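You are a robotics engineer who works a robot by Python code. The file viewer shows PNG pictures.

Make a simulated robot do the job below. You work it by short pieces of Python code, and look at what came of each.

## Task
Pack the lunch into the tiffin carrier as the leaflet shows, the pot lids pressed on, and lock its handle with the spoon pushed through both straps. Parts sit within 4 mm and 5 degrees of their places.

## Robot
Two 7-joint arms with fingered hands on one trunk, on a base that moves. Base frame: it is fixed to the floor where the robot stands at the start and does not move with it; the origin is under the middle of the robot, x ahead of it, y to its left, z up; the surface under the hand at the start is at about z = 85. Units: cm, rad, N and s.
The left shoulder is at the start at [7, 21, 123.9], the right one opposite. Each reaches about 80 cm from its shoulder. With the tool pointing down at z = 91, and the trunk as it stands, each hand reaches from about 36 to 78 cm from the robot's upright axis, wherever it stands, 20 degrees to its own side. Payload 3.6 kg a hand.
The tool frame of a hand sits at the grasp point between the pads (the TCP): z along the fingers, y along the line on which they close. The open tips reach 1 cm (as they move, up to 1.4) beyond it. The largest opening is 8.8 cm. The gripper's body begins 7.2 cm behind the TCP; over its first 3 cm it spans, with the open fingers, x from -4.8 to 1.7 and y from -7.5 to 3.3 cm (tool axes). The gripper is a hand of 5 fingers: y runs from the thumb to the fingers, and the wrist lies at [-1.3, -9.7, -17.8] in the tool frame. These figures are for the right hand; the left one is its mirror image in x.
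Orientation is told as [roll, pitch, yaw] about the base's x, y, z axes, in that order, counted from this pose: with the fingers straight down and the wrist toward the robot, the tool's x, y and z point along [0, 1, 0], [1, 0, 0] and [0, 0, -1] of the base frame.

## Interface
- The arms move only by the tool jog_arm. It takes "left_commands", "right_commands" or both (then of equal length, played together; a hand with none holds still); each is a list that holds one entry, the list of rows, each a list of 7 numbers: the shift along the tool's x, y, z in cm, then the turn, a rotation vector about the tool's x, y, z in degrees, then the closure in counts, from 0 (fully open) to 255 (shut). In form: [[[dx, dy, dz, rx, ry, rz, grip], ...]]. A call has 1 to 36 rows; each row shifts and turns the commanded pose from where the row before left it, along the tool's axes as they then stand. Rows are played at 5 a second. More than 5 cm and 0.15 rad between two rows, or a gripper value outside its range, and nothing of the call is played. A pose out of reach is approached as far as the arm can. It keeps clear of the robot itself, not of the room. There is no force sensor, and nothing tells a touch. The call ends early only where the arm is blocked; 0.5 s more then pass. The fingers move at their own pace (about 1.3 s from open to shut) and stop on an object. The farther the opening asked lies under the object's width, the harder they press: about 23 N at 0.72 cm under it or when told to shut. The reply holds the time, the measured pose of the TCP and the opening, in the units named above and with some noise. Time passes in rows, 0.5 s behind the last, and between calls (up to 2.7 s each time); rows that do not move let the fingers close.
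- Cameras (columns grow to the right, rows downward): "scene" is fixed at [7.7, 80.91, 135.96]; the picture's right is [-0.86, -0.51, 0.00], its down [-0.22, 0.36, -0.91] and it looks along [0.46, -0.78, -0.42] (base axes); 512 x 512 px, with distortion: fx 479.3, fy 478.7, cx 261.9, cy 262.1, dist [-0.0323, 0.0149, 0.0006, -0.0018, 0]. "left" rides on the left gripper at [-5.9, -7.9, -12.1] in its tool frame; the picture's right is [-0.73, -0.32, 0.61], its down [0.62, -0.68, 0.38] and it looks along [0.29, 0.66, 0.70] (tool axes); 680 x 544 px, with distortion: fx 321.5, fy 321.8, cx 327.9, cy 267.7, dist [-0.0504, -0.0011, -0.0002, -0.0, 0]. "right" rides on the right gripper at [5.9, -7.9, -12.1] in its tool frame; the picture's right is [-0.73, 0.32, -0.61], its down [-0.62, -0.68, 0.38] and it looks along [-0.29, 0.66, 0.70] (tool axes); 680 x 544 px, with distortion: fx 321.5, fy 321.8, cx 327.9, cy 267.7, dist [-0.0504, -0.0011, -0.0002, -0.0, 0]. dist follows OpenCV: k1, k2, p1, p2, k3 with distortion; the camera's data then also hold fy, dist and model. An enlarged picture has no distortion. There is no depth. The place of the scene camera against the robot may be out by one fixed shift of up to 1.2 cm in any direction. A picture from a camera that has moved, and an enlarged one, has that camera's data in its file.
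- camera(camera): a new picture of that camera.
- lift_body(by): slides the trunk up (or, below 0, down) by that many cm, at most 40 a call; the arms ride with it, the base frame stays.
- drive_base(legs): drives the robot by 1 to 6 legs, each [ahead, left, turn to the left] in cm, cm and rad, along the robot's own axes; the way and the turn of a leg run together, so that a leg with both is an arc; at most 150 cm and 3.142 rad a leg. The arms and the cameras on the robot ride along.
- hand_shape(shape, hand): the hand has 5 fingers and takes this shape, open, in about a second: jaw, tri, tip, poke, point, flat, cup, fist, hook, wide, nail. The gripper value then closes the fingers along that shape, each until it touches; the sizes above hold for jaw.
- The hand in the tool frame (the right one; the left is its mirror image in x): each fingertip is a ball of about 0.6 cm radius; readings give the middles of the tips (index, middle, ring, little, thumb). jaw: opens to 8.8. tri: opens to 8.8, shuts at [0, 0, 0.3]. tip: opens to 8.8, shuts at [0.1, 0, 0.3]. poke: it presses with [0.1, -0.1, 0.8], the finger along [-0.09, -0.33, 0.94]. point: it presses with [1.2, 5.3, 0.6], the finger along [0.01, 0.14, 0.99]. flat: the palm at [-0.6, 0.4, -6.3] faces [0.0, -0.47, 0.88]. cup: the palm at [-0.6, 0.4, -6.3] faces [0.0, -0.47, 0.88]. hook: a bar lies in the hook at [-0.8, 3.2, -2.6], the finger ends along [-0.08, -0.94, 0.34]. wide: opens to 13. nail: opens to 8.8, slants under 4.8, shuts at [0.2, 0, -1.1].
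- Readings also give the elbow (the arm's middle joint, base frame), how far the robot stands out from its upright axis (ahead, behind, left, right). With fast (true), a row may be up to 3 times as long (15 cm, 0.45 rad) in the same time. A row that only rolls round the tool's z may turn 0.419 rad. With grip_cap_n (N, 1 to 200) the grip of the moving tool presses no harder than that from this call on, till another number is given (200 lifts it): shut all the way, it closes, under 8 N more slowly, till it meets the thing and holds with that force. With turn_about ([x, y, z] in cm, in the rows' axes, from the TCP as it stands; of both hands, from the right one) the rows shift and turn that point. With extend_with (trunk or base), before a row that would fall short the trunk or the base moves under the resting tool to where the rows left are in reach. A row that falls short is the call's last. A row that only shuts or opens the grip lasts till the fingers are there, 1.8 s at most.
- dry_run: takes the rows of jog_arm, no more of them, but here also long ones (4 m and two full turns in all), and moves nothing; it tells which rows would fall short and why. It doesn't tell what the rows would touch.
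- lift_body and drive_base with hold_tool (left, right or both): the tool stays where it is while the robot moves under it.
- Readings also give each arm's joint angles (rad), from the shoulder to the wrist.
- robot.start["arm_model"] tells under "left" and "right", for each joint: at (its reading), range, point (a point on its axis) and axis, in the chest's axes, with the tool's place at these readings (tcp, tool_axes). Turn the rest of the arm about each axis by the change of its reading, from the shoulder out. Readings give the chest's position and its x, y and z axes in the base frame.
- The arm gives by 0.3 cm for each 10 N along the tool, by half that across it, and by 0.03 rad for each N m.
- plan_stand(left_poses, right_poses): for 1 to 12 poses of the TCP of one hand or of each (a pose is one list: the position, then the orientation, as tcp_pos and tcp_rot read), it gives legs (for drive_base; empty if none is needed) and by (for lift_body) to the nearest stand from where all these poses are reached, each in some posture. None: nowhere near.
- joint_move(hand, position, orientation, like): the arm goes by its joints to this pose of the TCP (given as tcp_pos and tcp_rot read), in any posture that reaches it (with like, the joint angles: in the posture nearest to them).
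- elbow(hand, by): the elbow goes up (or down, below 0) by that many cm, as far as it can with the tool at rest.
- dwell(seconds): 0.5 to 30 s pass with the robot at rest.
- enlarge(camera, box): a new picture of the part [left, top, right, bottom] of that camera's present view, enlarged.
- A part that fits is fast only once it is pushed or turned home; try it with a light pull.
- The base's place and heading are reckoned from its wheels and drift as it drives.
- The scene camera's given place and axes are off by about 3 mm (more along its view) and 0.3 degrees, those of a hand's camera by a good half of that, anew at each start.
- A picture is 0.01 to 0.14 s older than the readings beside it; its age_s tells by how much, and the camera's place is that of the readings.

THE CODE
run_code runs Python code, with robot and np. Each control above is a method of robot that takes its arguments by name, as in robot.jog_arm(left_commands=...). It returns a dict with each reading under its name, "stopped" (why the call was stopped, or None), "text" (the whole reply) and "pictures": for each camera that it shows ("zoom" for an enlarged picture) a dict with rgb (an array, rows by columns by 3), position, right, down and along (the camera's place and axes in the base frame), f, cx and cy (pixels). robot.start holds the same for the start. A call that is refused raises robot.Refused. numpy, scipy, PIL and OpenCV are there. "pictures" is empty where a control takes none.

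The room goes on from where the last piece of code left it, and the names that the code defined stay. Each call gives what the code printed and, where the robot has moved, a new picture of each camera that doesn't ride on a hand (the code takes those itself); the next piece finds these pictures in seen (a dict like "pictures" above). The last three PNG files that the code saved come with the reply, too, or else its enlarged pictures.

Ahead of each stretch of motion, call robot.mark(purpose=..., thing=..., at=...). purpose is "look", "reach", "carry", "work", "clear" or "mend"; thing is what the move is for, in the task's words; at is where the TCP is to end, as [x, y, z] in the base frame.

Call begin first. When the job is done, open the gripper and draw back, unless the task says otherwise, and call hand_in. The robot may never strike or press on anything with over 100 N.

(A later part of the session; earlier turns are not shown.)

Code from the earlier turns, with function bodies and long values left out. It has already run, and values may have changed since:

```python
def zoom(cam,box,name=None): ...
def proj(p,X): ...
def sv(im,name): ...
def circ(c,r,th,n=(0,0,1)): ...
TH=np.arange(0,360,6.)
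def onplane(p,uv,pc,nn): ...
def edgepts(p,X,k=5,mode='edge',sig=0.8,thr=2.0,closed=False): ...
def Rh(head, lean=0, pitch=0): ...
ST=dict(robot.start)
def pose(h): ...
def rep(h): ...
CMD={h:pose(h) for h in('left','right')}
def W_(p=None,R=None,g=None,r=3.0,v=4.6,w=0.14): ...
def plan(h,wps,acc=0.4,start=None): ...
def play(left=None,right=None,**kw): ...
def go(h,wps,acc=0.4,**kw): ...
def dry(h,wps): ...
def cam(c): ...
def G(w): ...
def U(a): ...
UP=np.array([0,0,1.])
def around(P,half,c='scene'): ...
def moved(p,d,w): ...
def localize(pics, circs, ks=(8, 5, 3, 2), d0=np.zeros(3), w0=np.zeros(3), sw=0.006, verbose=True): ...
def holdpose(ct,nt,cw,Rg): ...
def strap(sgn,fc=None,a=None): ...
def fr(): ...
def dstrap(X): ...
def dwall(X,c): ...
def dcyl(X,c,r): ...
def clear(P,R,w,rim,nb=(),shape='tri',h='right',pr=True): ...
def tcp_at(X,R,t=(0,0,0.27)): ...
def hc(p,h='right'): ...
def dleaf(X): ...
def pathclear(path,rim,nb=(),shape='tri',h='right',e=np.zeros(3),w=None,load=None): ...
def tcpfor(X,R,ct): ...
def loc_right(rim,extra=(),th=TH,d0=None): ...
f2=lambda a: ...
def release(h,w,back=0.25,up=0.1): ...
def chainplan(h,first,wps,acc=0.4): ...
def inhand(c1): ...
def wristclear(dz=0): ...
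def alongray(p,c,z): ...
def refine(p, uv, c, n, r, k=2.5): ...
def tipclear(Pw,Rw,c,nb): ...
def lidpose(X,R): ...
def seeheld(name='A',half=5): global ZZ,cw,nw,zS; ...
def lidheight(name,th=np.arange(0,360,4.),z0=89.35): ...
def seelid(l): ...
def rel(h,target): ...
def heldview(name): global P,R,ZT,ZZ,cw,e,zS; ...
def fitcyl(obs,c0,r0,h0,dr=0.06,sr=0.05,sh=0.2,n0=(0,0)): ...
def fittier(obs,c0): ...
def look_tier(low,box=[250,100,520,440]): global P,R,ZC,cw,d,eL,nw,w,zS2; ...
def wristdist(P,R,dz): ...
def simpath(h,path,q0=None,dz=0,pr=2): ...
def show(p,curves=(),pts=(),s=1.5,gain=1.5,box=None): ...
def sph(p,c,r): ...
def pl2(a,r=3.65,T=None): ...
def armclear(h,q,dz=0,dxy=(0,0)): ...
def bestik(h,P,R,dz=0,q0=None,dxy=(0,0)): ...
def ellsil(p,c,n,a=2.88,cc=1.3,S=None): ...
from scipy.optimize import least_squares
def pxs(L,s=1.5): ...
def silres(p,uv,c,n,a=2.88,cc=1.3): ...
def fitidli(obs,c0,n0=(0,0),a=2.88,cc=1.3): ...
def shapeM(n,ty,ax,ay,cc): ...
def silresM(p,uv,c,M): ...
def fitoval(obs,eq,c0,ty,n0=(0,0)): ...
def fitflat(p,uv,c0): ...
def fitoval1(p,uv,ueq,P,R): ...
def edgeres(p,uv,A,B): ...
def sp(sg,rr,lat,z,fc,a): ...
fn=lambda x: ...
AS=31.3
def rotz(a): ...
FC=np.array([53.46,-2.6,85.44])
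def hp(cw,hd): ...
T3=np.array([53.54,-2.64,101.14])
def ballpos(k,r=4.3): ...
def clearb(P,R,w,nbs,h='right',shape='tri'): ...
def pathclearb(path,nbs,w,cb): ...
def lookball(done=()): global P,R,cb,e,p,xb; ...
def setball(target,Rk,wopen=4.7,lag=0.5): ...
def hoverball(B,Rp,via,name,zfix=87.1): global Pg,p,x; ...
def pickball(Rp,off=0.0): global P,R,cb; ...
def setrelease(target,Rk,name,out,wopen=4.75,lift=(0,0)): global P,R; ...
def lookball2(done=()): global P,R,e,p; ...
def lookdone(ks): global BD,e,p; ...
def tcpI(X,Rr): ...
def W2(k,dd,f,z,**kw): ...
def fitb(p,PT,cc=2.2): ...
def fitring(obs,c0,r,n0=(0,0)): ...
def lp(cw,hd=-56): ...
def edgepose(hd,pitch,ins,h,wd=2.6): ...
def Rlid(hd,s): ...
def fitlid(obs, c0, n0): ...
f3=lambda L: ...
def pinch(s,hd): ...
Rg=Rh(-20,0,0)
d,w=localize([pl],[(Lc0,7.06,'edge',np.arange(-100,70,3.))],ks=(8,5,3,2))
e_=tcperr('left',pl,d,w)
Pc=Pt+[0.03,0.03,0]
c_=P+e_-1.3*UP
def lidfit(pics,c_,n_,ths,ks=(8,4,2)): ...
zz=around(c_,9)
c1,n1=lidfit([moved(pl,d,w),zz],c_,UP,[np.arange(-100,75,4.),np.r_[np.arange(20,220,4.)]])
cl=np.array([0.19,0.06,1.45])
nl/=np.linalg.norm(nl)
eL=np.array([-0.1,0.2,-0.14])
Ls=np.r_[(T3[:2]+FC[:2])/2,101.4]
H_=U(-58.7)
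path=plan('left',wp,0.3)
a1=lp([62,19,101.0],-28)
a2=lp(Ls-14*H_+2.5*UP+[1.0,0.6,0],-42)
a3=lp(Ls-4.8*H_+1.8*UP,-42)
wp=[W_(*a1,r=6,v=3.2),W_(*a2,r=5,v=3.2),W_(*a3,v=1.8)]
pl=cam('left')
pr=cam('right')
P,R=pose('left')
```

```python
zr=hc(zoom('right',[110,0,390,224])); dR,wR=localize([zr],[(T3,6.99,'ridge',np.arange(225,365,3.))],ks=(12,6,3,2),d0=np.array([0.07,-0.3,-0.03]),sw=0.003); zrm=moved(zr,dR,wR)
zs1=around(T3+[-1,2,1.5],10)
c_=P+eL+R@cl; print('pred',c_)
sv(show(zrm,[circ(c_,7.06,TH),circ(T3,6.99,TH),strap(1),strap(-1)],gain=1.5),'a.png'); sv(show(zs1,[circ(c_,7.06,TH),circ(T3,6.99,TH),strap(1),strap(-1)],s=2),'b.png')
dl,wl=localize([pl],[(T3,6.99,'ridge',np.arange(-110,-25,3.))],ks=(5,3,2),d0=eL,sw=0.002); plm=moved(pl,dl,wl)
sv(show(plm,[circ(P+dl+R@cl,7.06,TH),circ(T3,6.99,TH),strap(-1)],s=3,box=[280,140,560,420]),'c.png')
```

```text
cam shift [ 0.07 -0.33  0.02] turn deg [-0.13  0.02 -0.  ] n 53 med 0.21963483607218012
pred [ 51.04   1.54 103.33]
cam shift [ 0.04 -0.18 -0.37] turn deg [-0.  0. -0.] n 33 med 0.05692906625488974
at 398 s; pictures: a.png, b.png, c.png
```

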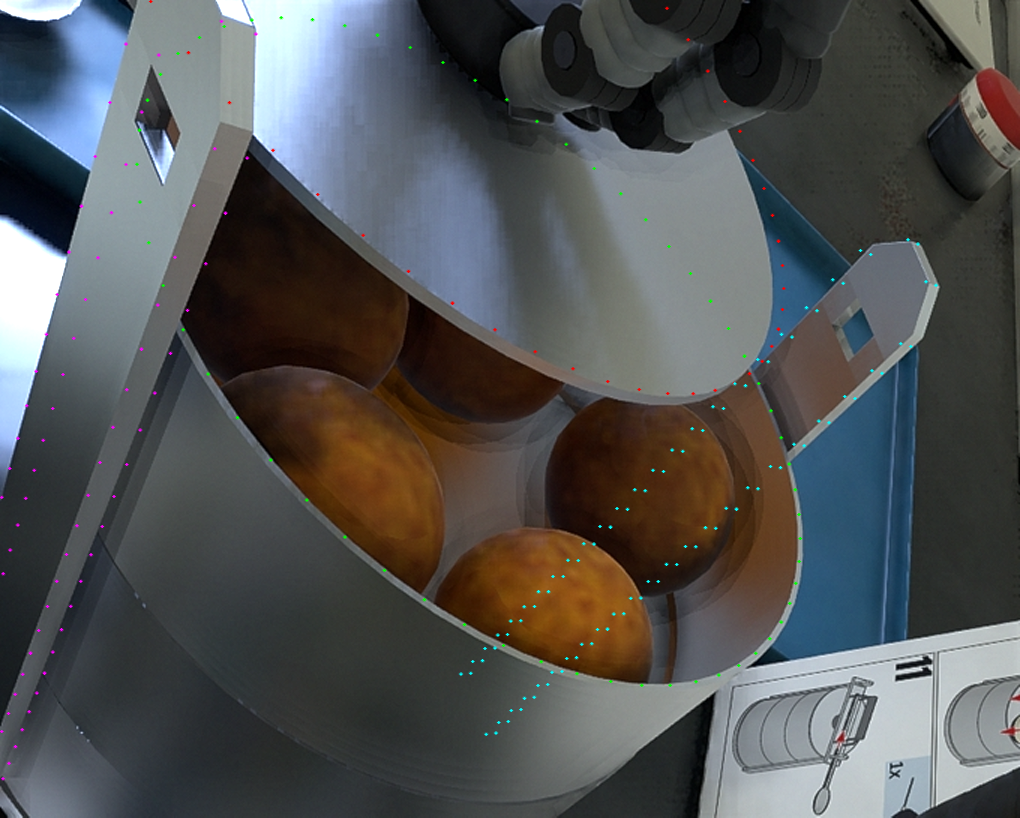

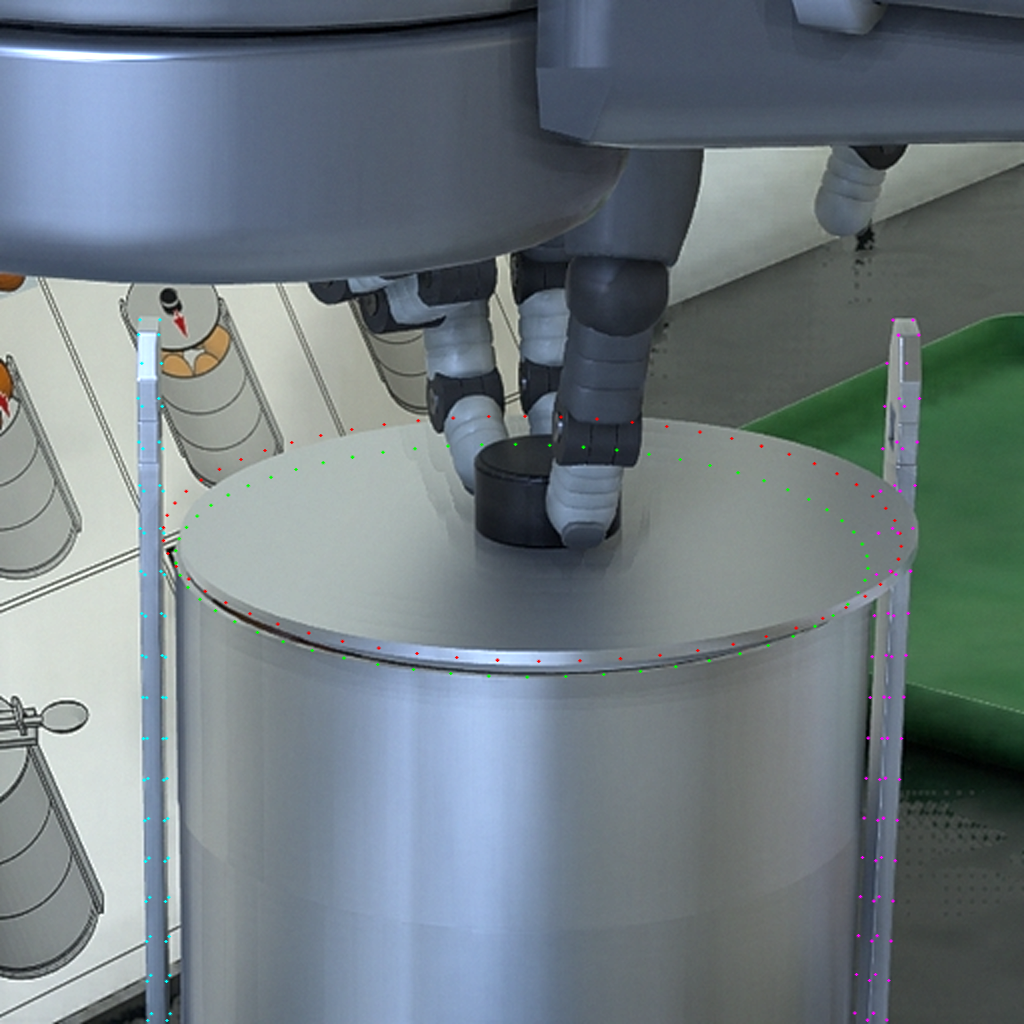

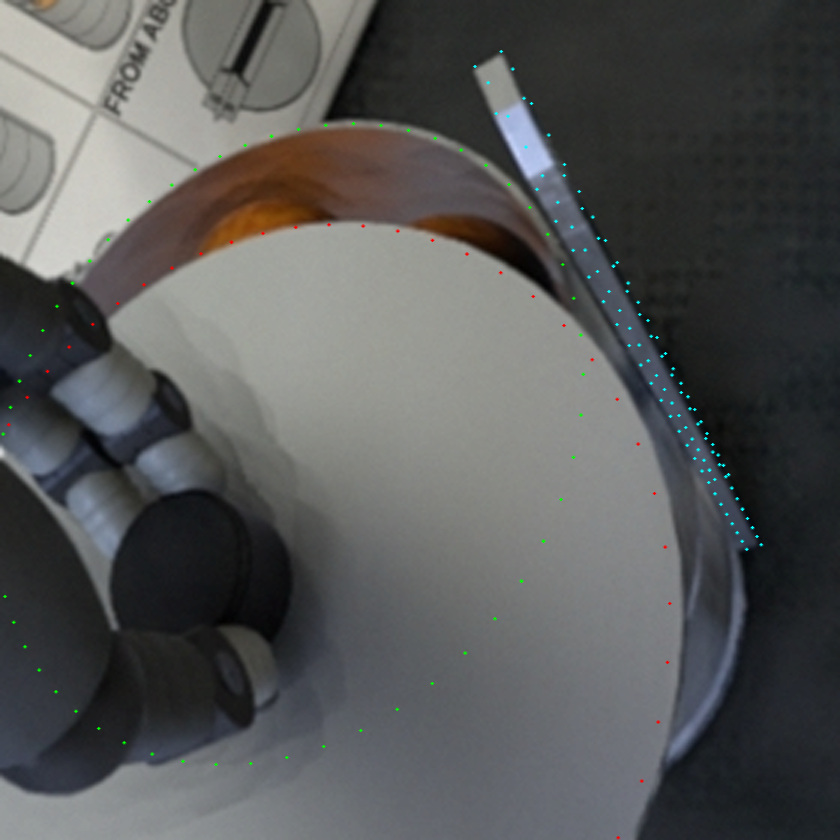

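```python
uvs=pxs([(181,545),(205,495),(280,452),(380,427),(700,425),(800,449),(880,483),(917,530),(890,574),(800,615),(680,643),(540,652),(400,643),(280,613),(210,578)],2)
uvr=pxs([(253,139),(320,199),(400,268),(500,335),(600,382),(690,398),(750,365),(772,290),(760,205),(741,155)])
c1,n1=fitring([(zs1,uvs),(zrm,uvr)],c_,7.06)
print('along AS',(c1-Ls)@U(AS),'along HD',(c1-Ls)@H_, 'vs FC',(c1-FC)@U(AS))
sv(show(zrm,[circ(c1,7.06,TH,n1)],gain=1.5),'a.png'); sv(show(zs1,[circ(c1,7.06,TH,n1)],s=2),'b.png')
# strap inner faces seen in the scene zoom
for uv in pxs([(160,400),(891,400)],2):
    X=onplane(zs1,uv,FC,H_); print(X,(X-FC)@U(AS))
```

```text
[ 50.81   1.34 103.42] tilt [ 1.3  -0.03] rms 1.11
along AS -0.2428715002013496 along HD -4.781413991307281 vs FC -0.21908352923362806
[ 59.7    1.19 104.39] 7.298574005084266
[ 47.23  -6.39 104.39] -7.289752208939195
at 398 s; pictures: a.png, b.png
```

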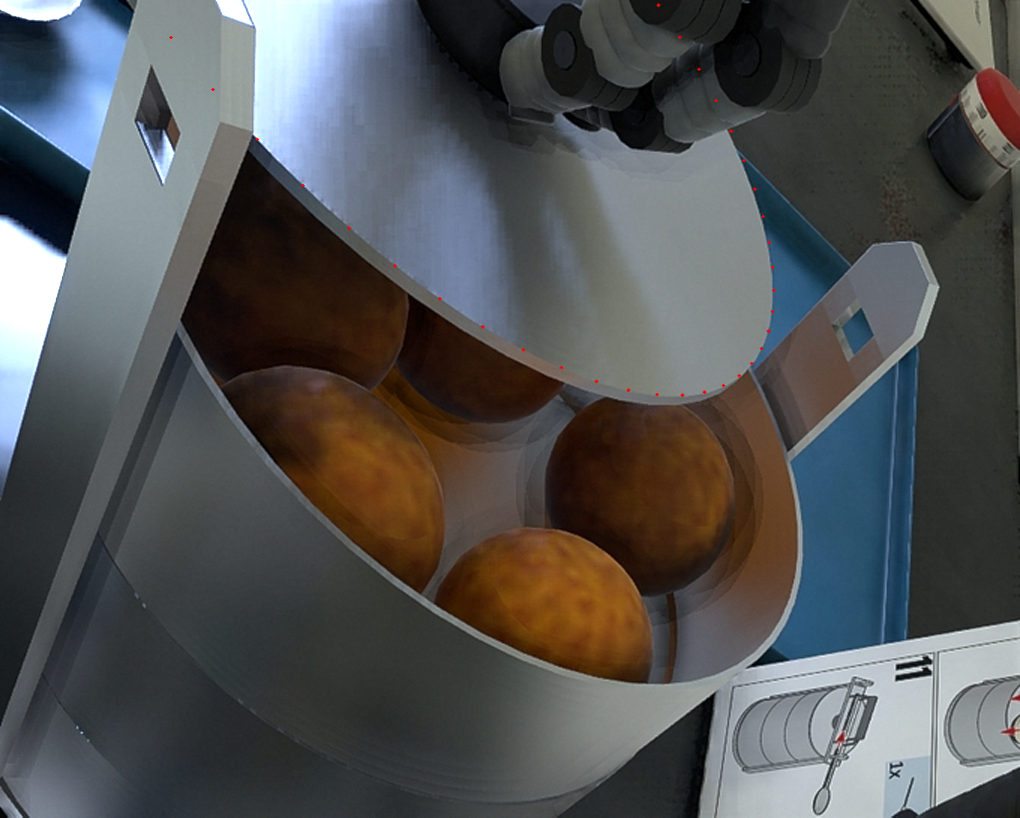

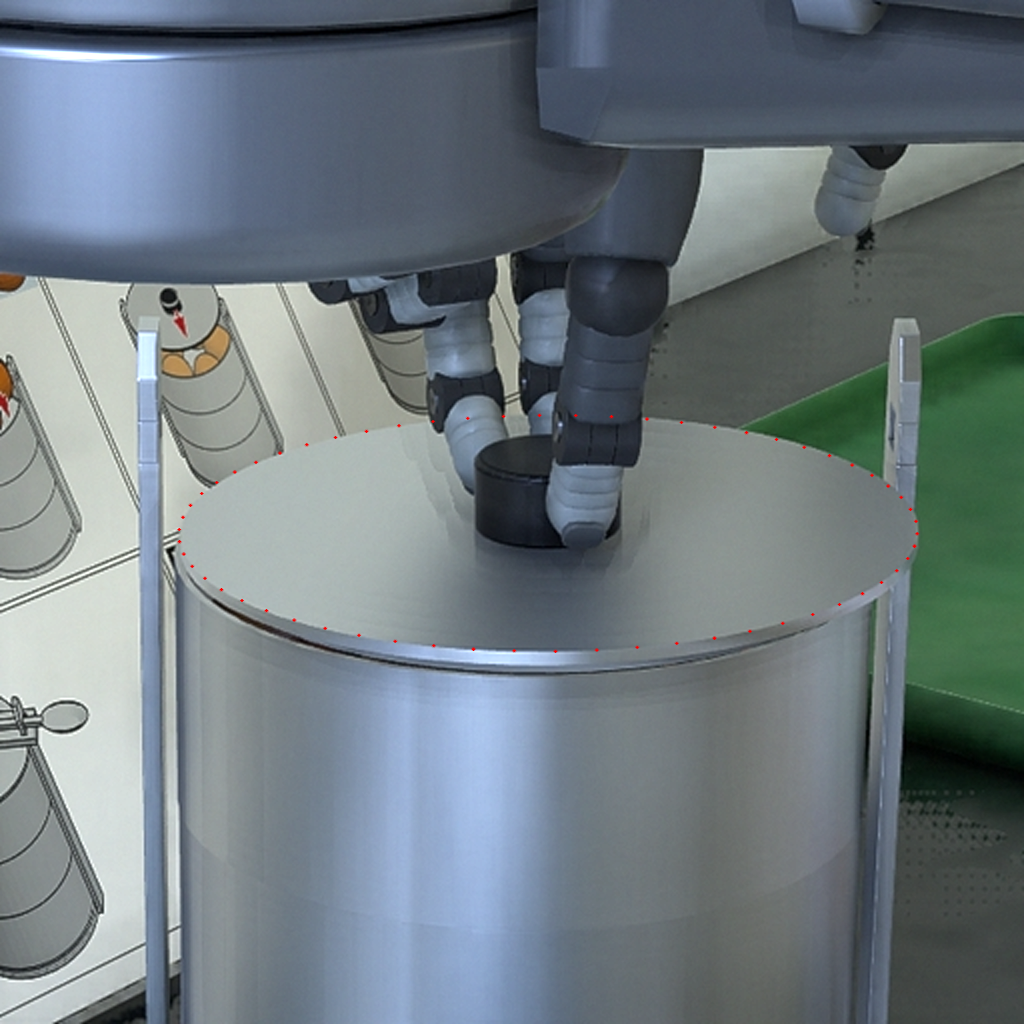

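```python
P,R=pose('left'); ct=R.T@(c1-P); nt=R.T@n1
Pa,Ra=holdpose(ct,nt,Ls-2.5*H_+1.6*UP,Rh(-42,0,0)); Pb,_=holdpose(ct,nt,Ls+1.1*UP,Rh(-42,0,0))
print(Pa,Pb)
go('left',[W_(Pa,Ra,v=1.2,r=1),W_(Pb,Ra,v=1.0)],acc=0.25)
print(ST['left_fingertips']); P,R=pose('left')
zr=hc(zoom('right',[110,0,390,224])); zrm=moved(zr,dR,wR); zs1=around(T3+[0,0,1.5],9.5)
c_=P+R@ct; print(c_)
sv(show(zrm,[circ(c_,7.06,TH,R@nt),circ(T3,6.99,TH)],gain=1.5),'a.png'); sv(show(zs1,[circ(c_,7.06,TH,R@nt),circ(T3,6.99,TH)],s=2),'b.png')
```

```text
[ 52.34  -0.58 104.51] [ 53.64  -2.72 104.01]
left 6 rows; meas [ 53.53  -2.92 103.88] err [-0.11 -0.2  -0.13] rot err [-0.05 -0.17  0.01] w 1.89 t 399.3
[[-0.77, 1.52, 0.45], [0.83, 1.62, 0.3], [2.05, -0.45, -5.6], [3.09, -0.41, -5.92], [0.05, -1.78, 0.29]]
[ 53.4   -2.82 102.37]
at 399 s; pictures: scene, a.png, b.png
```

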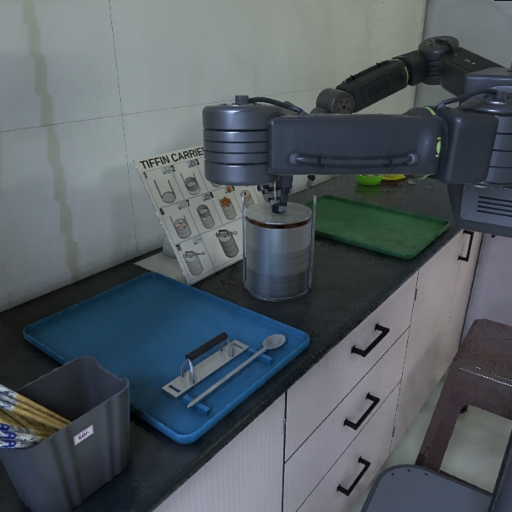

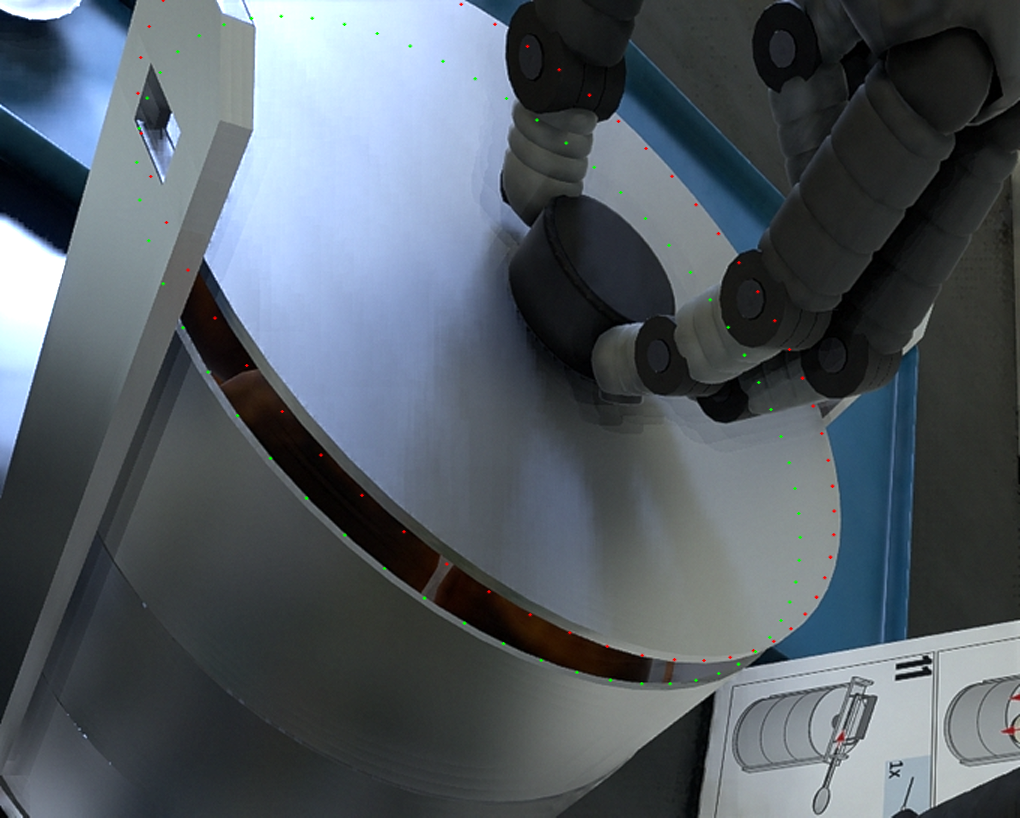

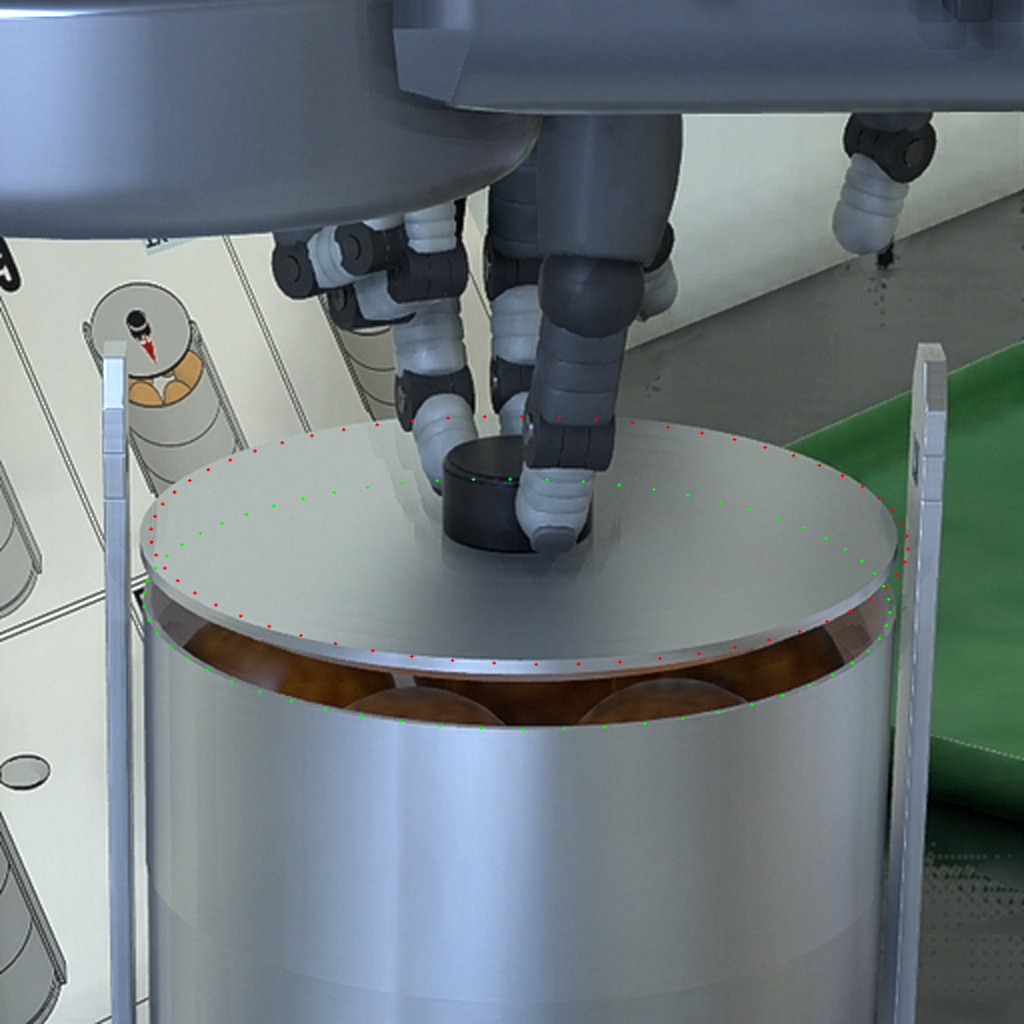

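```python
uvs=pxs([(141,545),(160,497),(230,455),(330,428),(680,426),(780,450),(860,485),(897,540),(860,590),(770,632),(650,655),(520,661),(380,651),(260,623),(180,588)],2)
uvr=pxs([(207,259),(260,348),(330,440),(420,523),(520,594),(620,641),(700,658),(780,641),(828,590),(841,520),(831,440),(740,250),(660,152)])
c1,n1=fitring([(zs1,uvs),(zrm,uvr)],c_,7.06)
print('vs T3',c1-T3, 'along AS',(c1-T3)@U(AS),'along HD',(c1-T3)@H_)
sv(show(zrm,[circ(c1,7.06,TH,n1)],gain=1.5),'a.png')
```

```text
[ 53.6   -2.67 102.46] tilt [0.24 0.26] rms 0.98
vs T3 [ 0.06 -0.03  1.32] along AS 0.03027686490626574 along HD 0.0581953821083515
at 399 s; pictures: a.png
```

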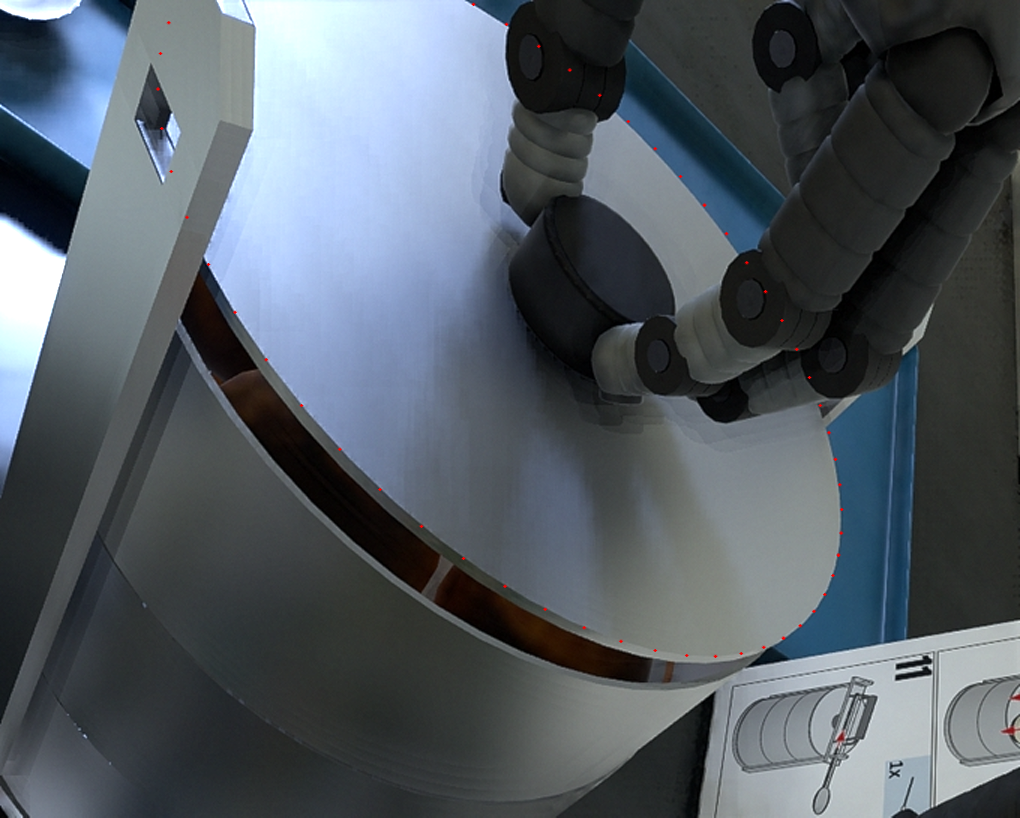

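```python
Pc,Rc=CMD['left']
go('left',[W_(Pc+[-0.05,0.03,-1.27],Rc,v=0.5)],acc=0.2)
print(ST['left_fingertips'])
zr=hc(zoom('right',[110,0,390,224])); zrm=moved(zr,dR,wR); zs1=around(T3+[0,0,1.5],9.5)
LT=T3+0.25*UP
sv(show(zrm,[circ(LT,7.06,TH)],gain=1.5),'a.png'); sv(show(zs1,[circ(LT,7.06,TH)],s=2),'b.png')
```

```text
left 4 rows; meas [ 53.73  -2.77 102.82] err [ 0.14 -0.08  0.08] rot err [-0.21 -0.17  0.06] w 1.89 t 400.4
[[-0.81, 1.44, 0.31], [0.83, 1.62, 0.3], [2.05, -0.45, -5.6], [3.09, -0.41, -5.92], [0.05, -1.78, 0.29]]
at 400 s; pictures: scene, a.png, b.png
```

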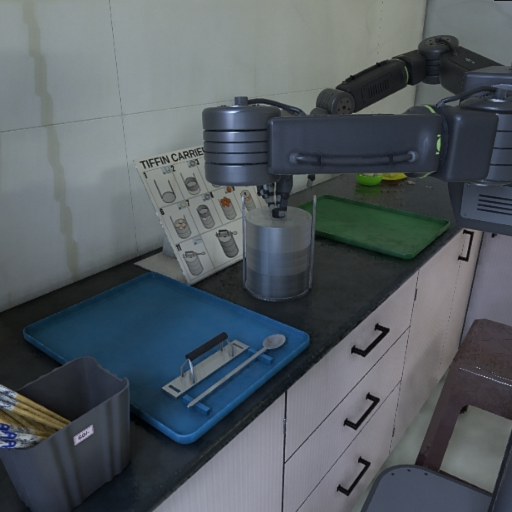

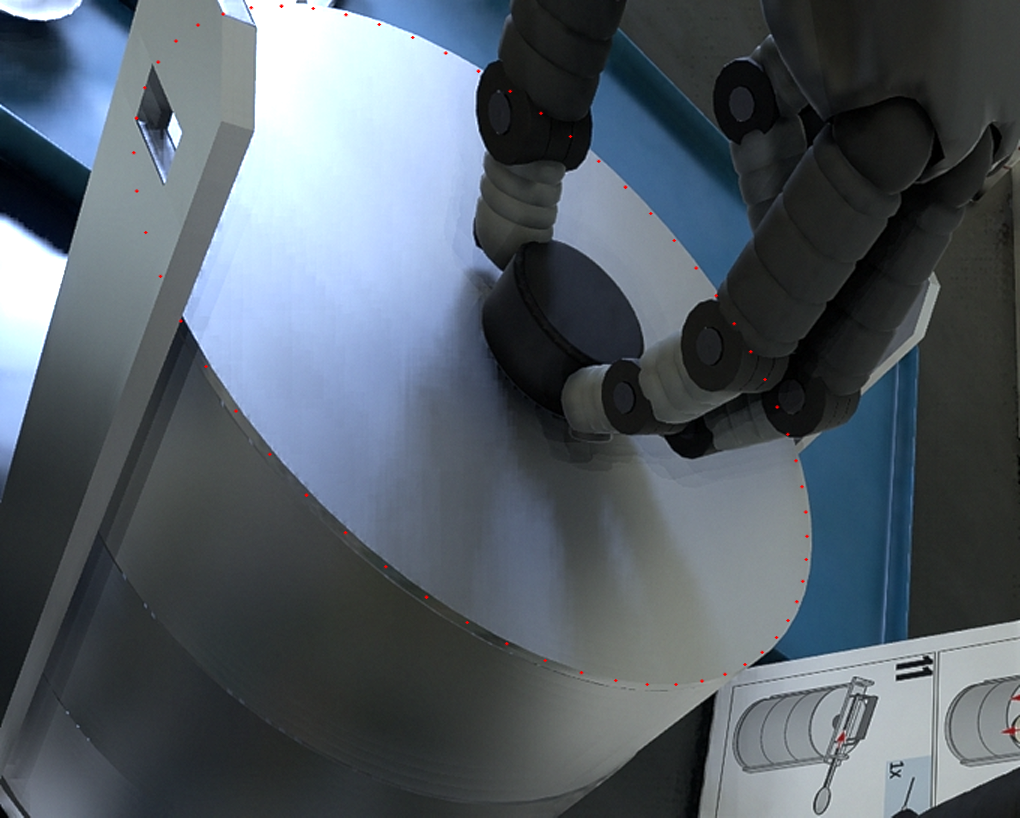

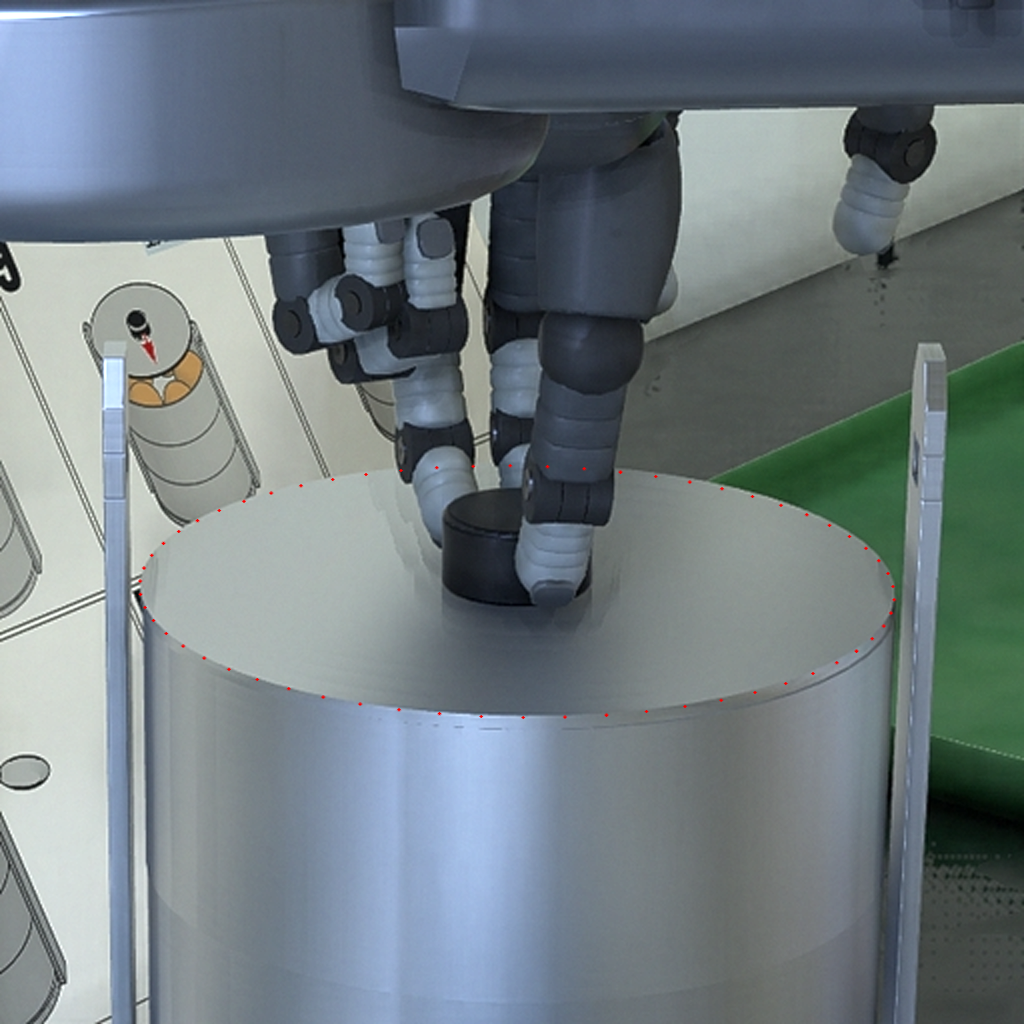

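```python
zh=around(np.array([48,30,87.]),10); sv(show(zh,s=2,gain=1.5),'a.png')
zh1=around(np.array([47.5,24.5,87.5]),5); sv(show(zh1,s=2),'b.png')
zh2=around(np.array([49.2,35.5,87.5]),5); sv(show(zh2,s=2),'c.png')
```

```text
at 400 s; pictures: a.png, b.png, c.png
```

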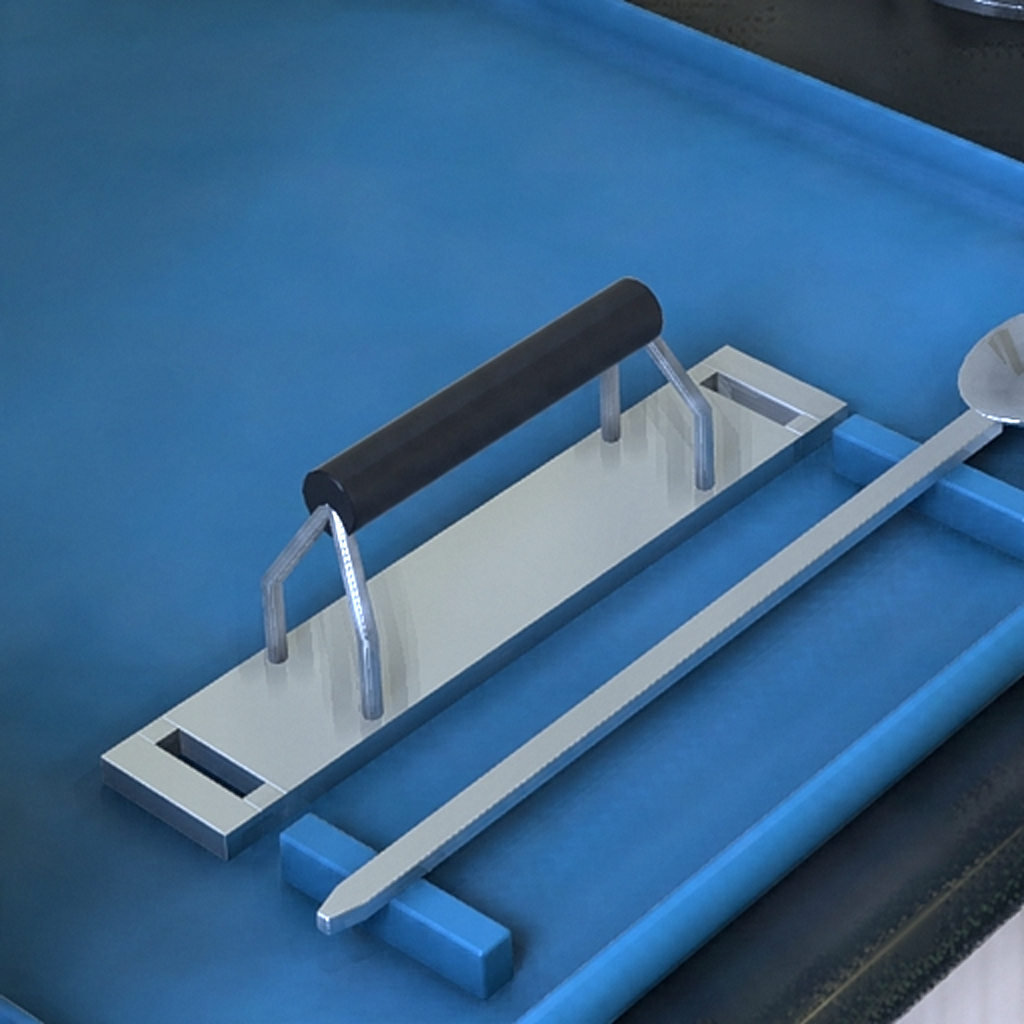

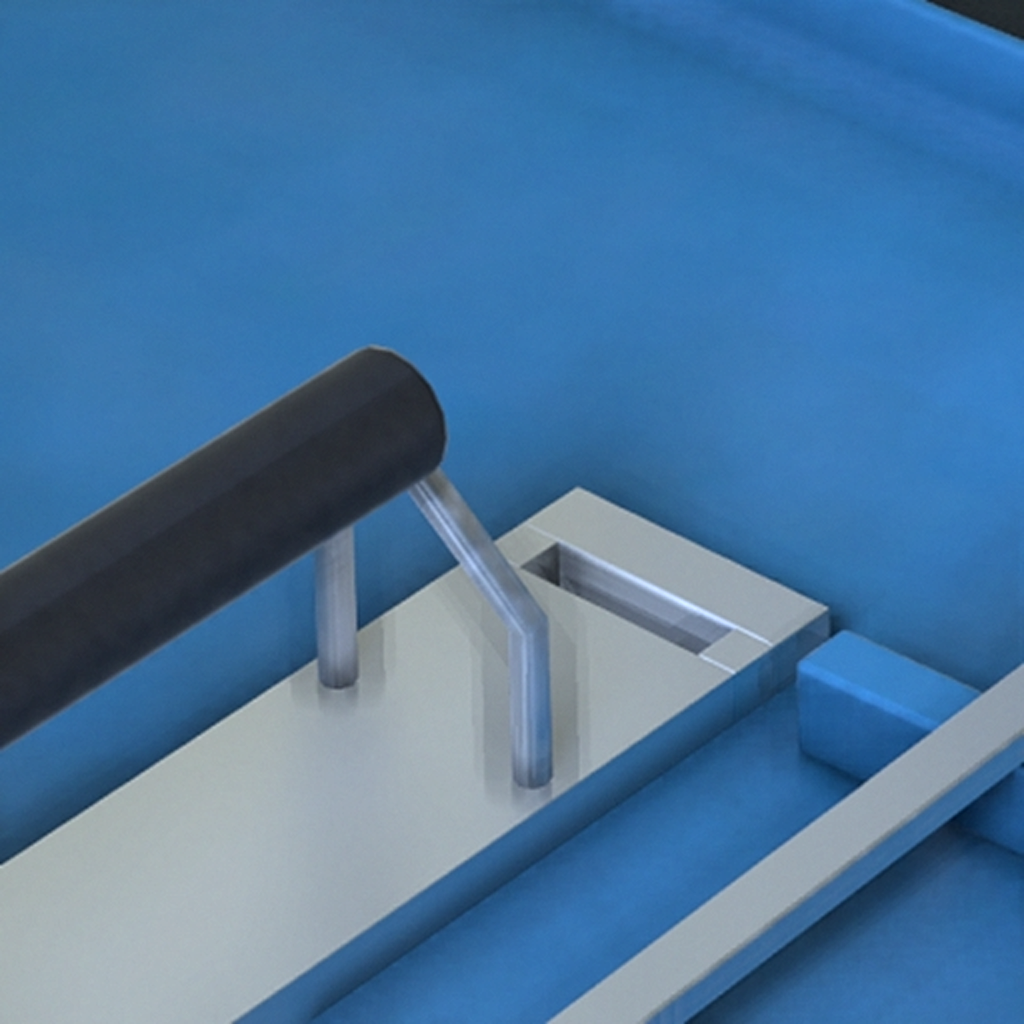

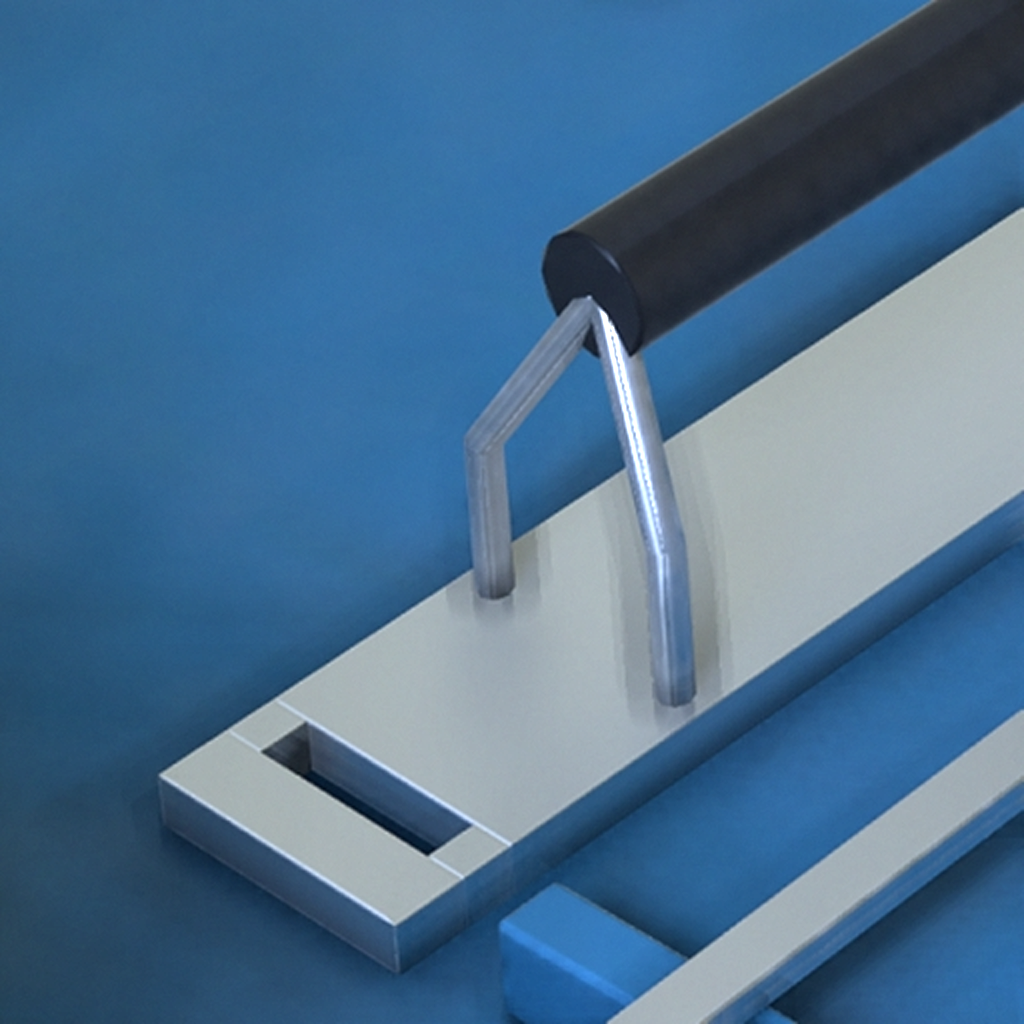

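```python
obs=[(zh2,(160,775),('L',1,'W',-1,0)),(zh2,(397,924),('L',1,'W',1,0)),(zh2,(162,821),('L',1,'W',-1,1)),(zh2,(399,972),('L',1,'W',1,1)),
(zh2,(262,751),('So',1,'Sw',-1,0)),(zh2,(309,722),('Si',1,'Sw',-1,0)),(zh2,(476,822),('Si',1,'Sw',1,0)),(zh2,(429,855),('So',1,'Sw',1,0)),
(zh1,(578,487),('L',-1,'W',-1,0)),(zh1,(829,606),('L',-1,'W',1,0)),(zh1,(558,541),('So',-1,'Sw',-1,0)),(zh1,(519,567),('Si',-1,'Sw',-1,0)),(zh1,(735,628),('So',-1,'Sw',1,0)),(zh1,(697,655),('Si',-1,'Sw',1,0)),
(zh2,(494,590),('Pl',1,'Pw',-1,0)),(zh2,(674,696),('Pl',1,'Pw',1,0)),(zh1,(338,679),('Pl',-1,'Pw',-1,0)),(zh1,(532,778),('Pl',-1,'Pw',1,0))]
keys=['L','W','So','Si','Sw','Pl','Pw','T']
def hf(x):
    D=dict(zip(keys,x[3:])); u=U(x[2]); v=U(x[2]+90); o=[]
    for p,uv,(a,sa,b,sb,bt) in obs:
        X=np.r_[x[:2],85.03+D['T']*(1-bt)]+u*D[a]*sa+v*D[b]*sb; o+=list(proj(p,X)-pxs([uv],2)[0])
    return np.array(o)
f_=least_squares(hf,[48.4,30.2,81.6,8.7,1.75,7.8,7.2,1.25,4.6,1.4,0.55]); HM=dict(zip(keys,f_.x[3:])); print(f_.x[:3],{k:round(v,3) for k,v in HM.items()},np.sqrt(np.mean(f_.fun**2)))
HC=np.r_[f_.x[:2],85.03+HM['T']]; HA=f_.x[2]
for p,uv in [(zh2,(592,291)),(zh2,(486,447)),(zh2,(668,550))]:
    X=onplane(p,pxs([uv],2)[0],HC+4.62*U(HA),U(HA)); print((X-HC)@U(HA+90),X[2]-HC[2])
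X=onplane(zh2,pxs([(592,291)],2)[0],HC,U(HA+90)); print('end',(X-HC)@U(HA),X[2]-HC[2])
def hmodel(c,a,n=UP,gz=3.45,gr=0.62,gl=4.6):
    n=np.array(n,float); u=U(a); u=u-n*(u@n); u/=np.linalg.norm(u); v=np.cross(n,u); D=HM
    def rect(l0,l1,w,z=0,st=0.3):
        C=[(l0,-w),(l1,-w),(l1,w),(l0,w),(l0,-w)]; o=[]
        for (a0,b0),(a1,b1) in zip(C[:-1],C[1:]):
            m=max(2,int(np.hypot(a1-a0,b1-b0)/st))
            o+=[c+u*(a0+(a1-a0)*t)+v*(b0+(b1-b0)*t)+n*z for t in np.arange(m)/m]
        return np.array(o)
    return [rect(-D['L'],D['L'],D['W'],st=0.6),np.vstack([rect(D['Si'],D['So'],D['Sw']),rect(-D['So'],-D['Si'],D['Sw'])]),np.vstack([[c+s*gl*u+n*(gz+gr*np.sin(t))+v*gr*np.cos(t) for t in np.radians(np.arange(0,360,20))] for s in(-1,1)])]
sv(show(zh,hmodel(HC,HA),s=2),'a.png')
```

```text
[48.47 30.2  81.82] {'L': np.float64(8.68), 'W': np.float64(1.71), 'So': np.float64(7.807), 'Si': np.float64(7.211), 'Sw': np.float64(1.205), 'Pl': np.float64(4.657), 'Pw': np.float64(1.307), 'T': np.float64(0.559)} 0.5017546944052781
0.4695727321815351 4.445434770338778
-1.310152094251236 1.7276008194065042
1.308497747296187 1.7494431655478735
end 4.218300647686061 4.000498805737109
at 400 s; pictures: a.png
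```

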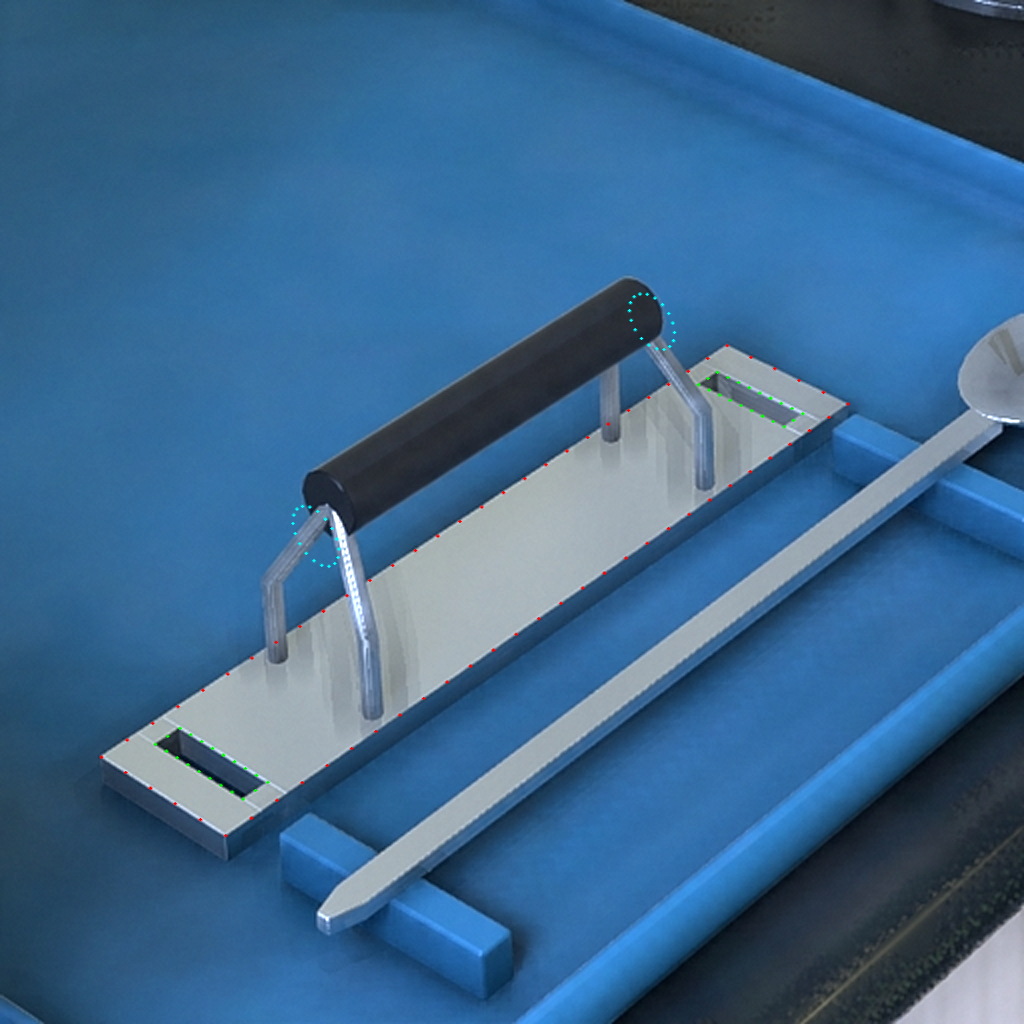

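```python
Pc,Rc=CMD['left']; Rp=Rh(HA-90,0,0); BAR=HC+4.0*UP
Pp=BAR-np.array([0.05,0.3,0])+0.6*UP
g0=G(3.3)
first=[(Pc+0.1*UP,Rc,g0)]
wp=[W_(Pc+[-0.2,0.3,5.0],Rc,g0,r=2.5,v=2.5),W_([50,14,106],Rh(-25,0,0),g0,r=8),W_(Pp+6*UP,Rp,g0,r=3),W_(Pp+2.6*UP,Rp,g0,v=2)]
path=chainplan('left',first,wp,0.35); print(len(path))
pathclear(path,T3,h='left')
r_=dry('left',wp)
```

```text
14
[ 53.59  -2.69 102.84] strap (2.86, 'little') wall (3.62, 'middle') nb (9, '') leaf 18.9
13 x 1 every row is in reach
left fingertips at the last pose, as now bent (base frame): [[49.8, 28.8, 92.5], [50.2, 30.4, 92.5], [48.4, 31.9, 98.3], [48.5, 32.9, 98.7], [46.7, 30.1, 92.5]]
at 400 s; pictures: scene
```

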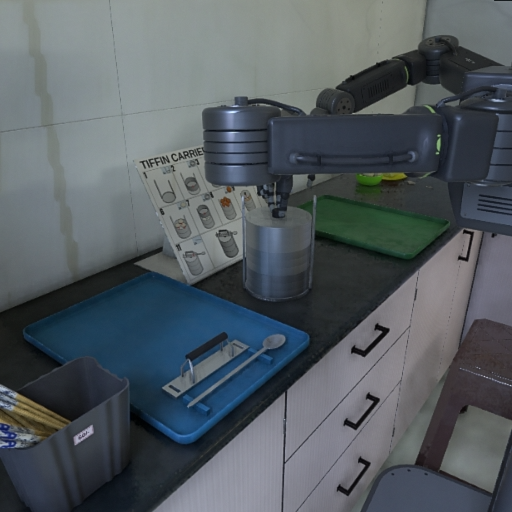

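```python
robot.mark(purpose='clear',thing='steel lid',at=[float(x) for x in Pc+0.2*UP])
play(left=[(Pc+0.2*UP,Rc,g0)]); print(ST['left_fingertips'])
robot.mark(purpose='reach',thing='handle',at=[float(x) for x in Pp])
go('left',wp,acc=0.35)
print(ST['left_fingertips']); rep('left')
P,R=pose('left'); tp=P+np.array(ST['left_fingertips'])@R.T
pl=cam('left'); HMc=lambda c,a,n=UP: hmodel(c,a,n,4.0,0.68,4.22)
sv(show(pl,HMc(HC,HA),gain=1.5),'a.png')
zz=around(BAR+0.5*UP,7); sv(show(zz,HMc(HC,HA)+[tp[[0,1,4]]],s=2),'b.png')
zs1=around(T3+[0,0,1.5],9.5); sv(show(zs1,[circ(LT,7.06,TH)],s=2),'c.png')
```

```text
left 1 rows; meas [ 53.69  -2.76 102.86] err [ 0.1  -0.07 -0.08] rot err [-0.13 -0.17  0.  ] w 2.31 t 401.1
[[-0.78, 1.85, 0.42], [0.82, 1.89, 0.43], [2.05, -0.45, -5.6], [3.09, -0.41, -5.92], [0.0, -2.03, 0.35]]
left 13 rows; meas [48.44 29.79 92.73] err [ 0.02 -0.11 -0.06] rot err [-0.18  0.32 -0.41] w 3.22 t 405.2
[[-0.75, 2.39, 0.28], [0.8, 2.36, 0.38], [2.05, -0.67, -4.61], [3.08, -0.69, -5.17], [-0.08, -2.32, 0.32]]
left pos [48.44 29.79 92.73] rpy [-0.23  0.29 -8.59] w 3.22 q [ 1.33  1.58 -1.81  2.16  0.82 -0.64  0.78] elb [ 15.53  45.75 122.39] t 405.2
at 405 s; pictures: scene, a.png, b.png, c.png
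```

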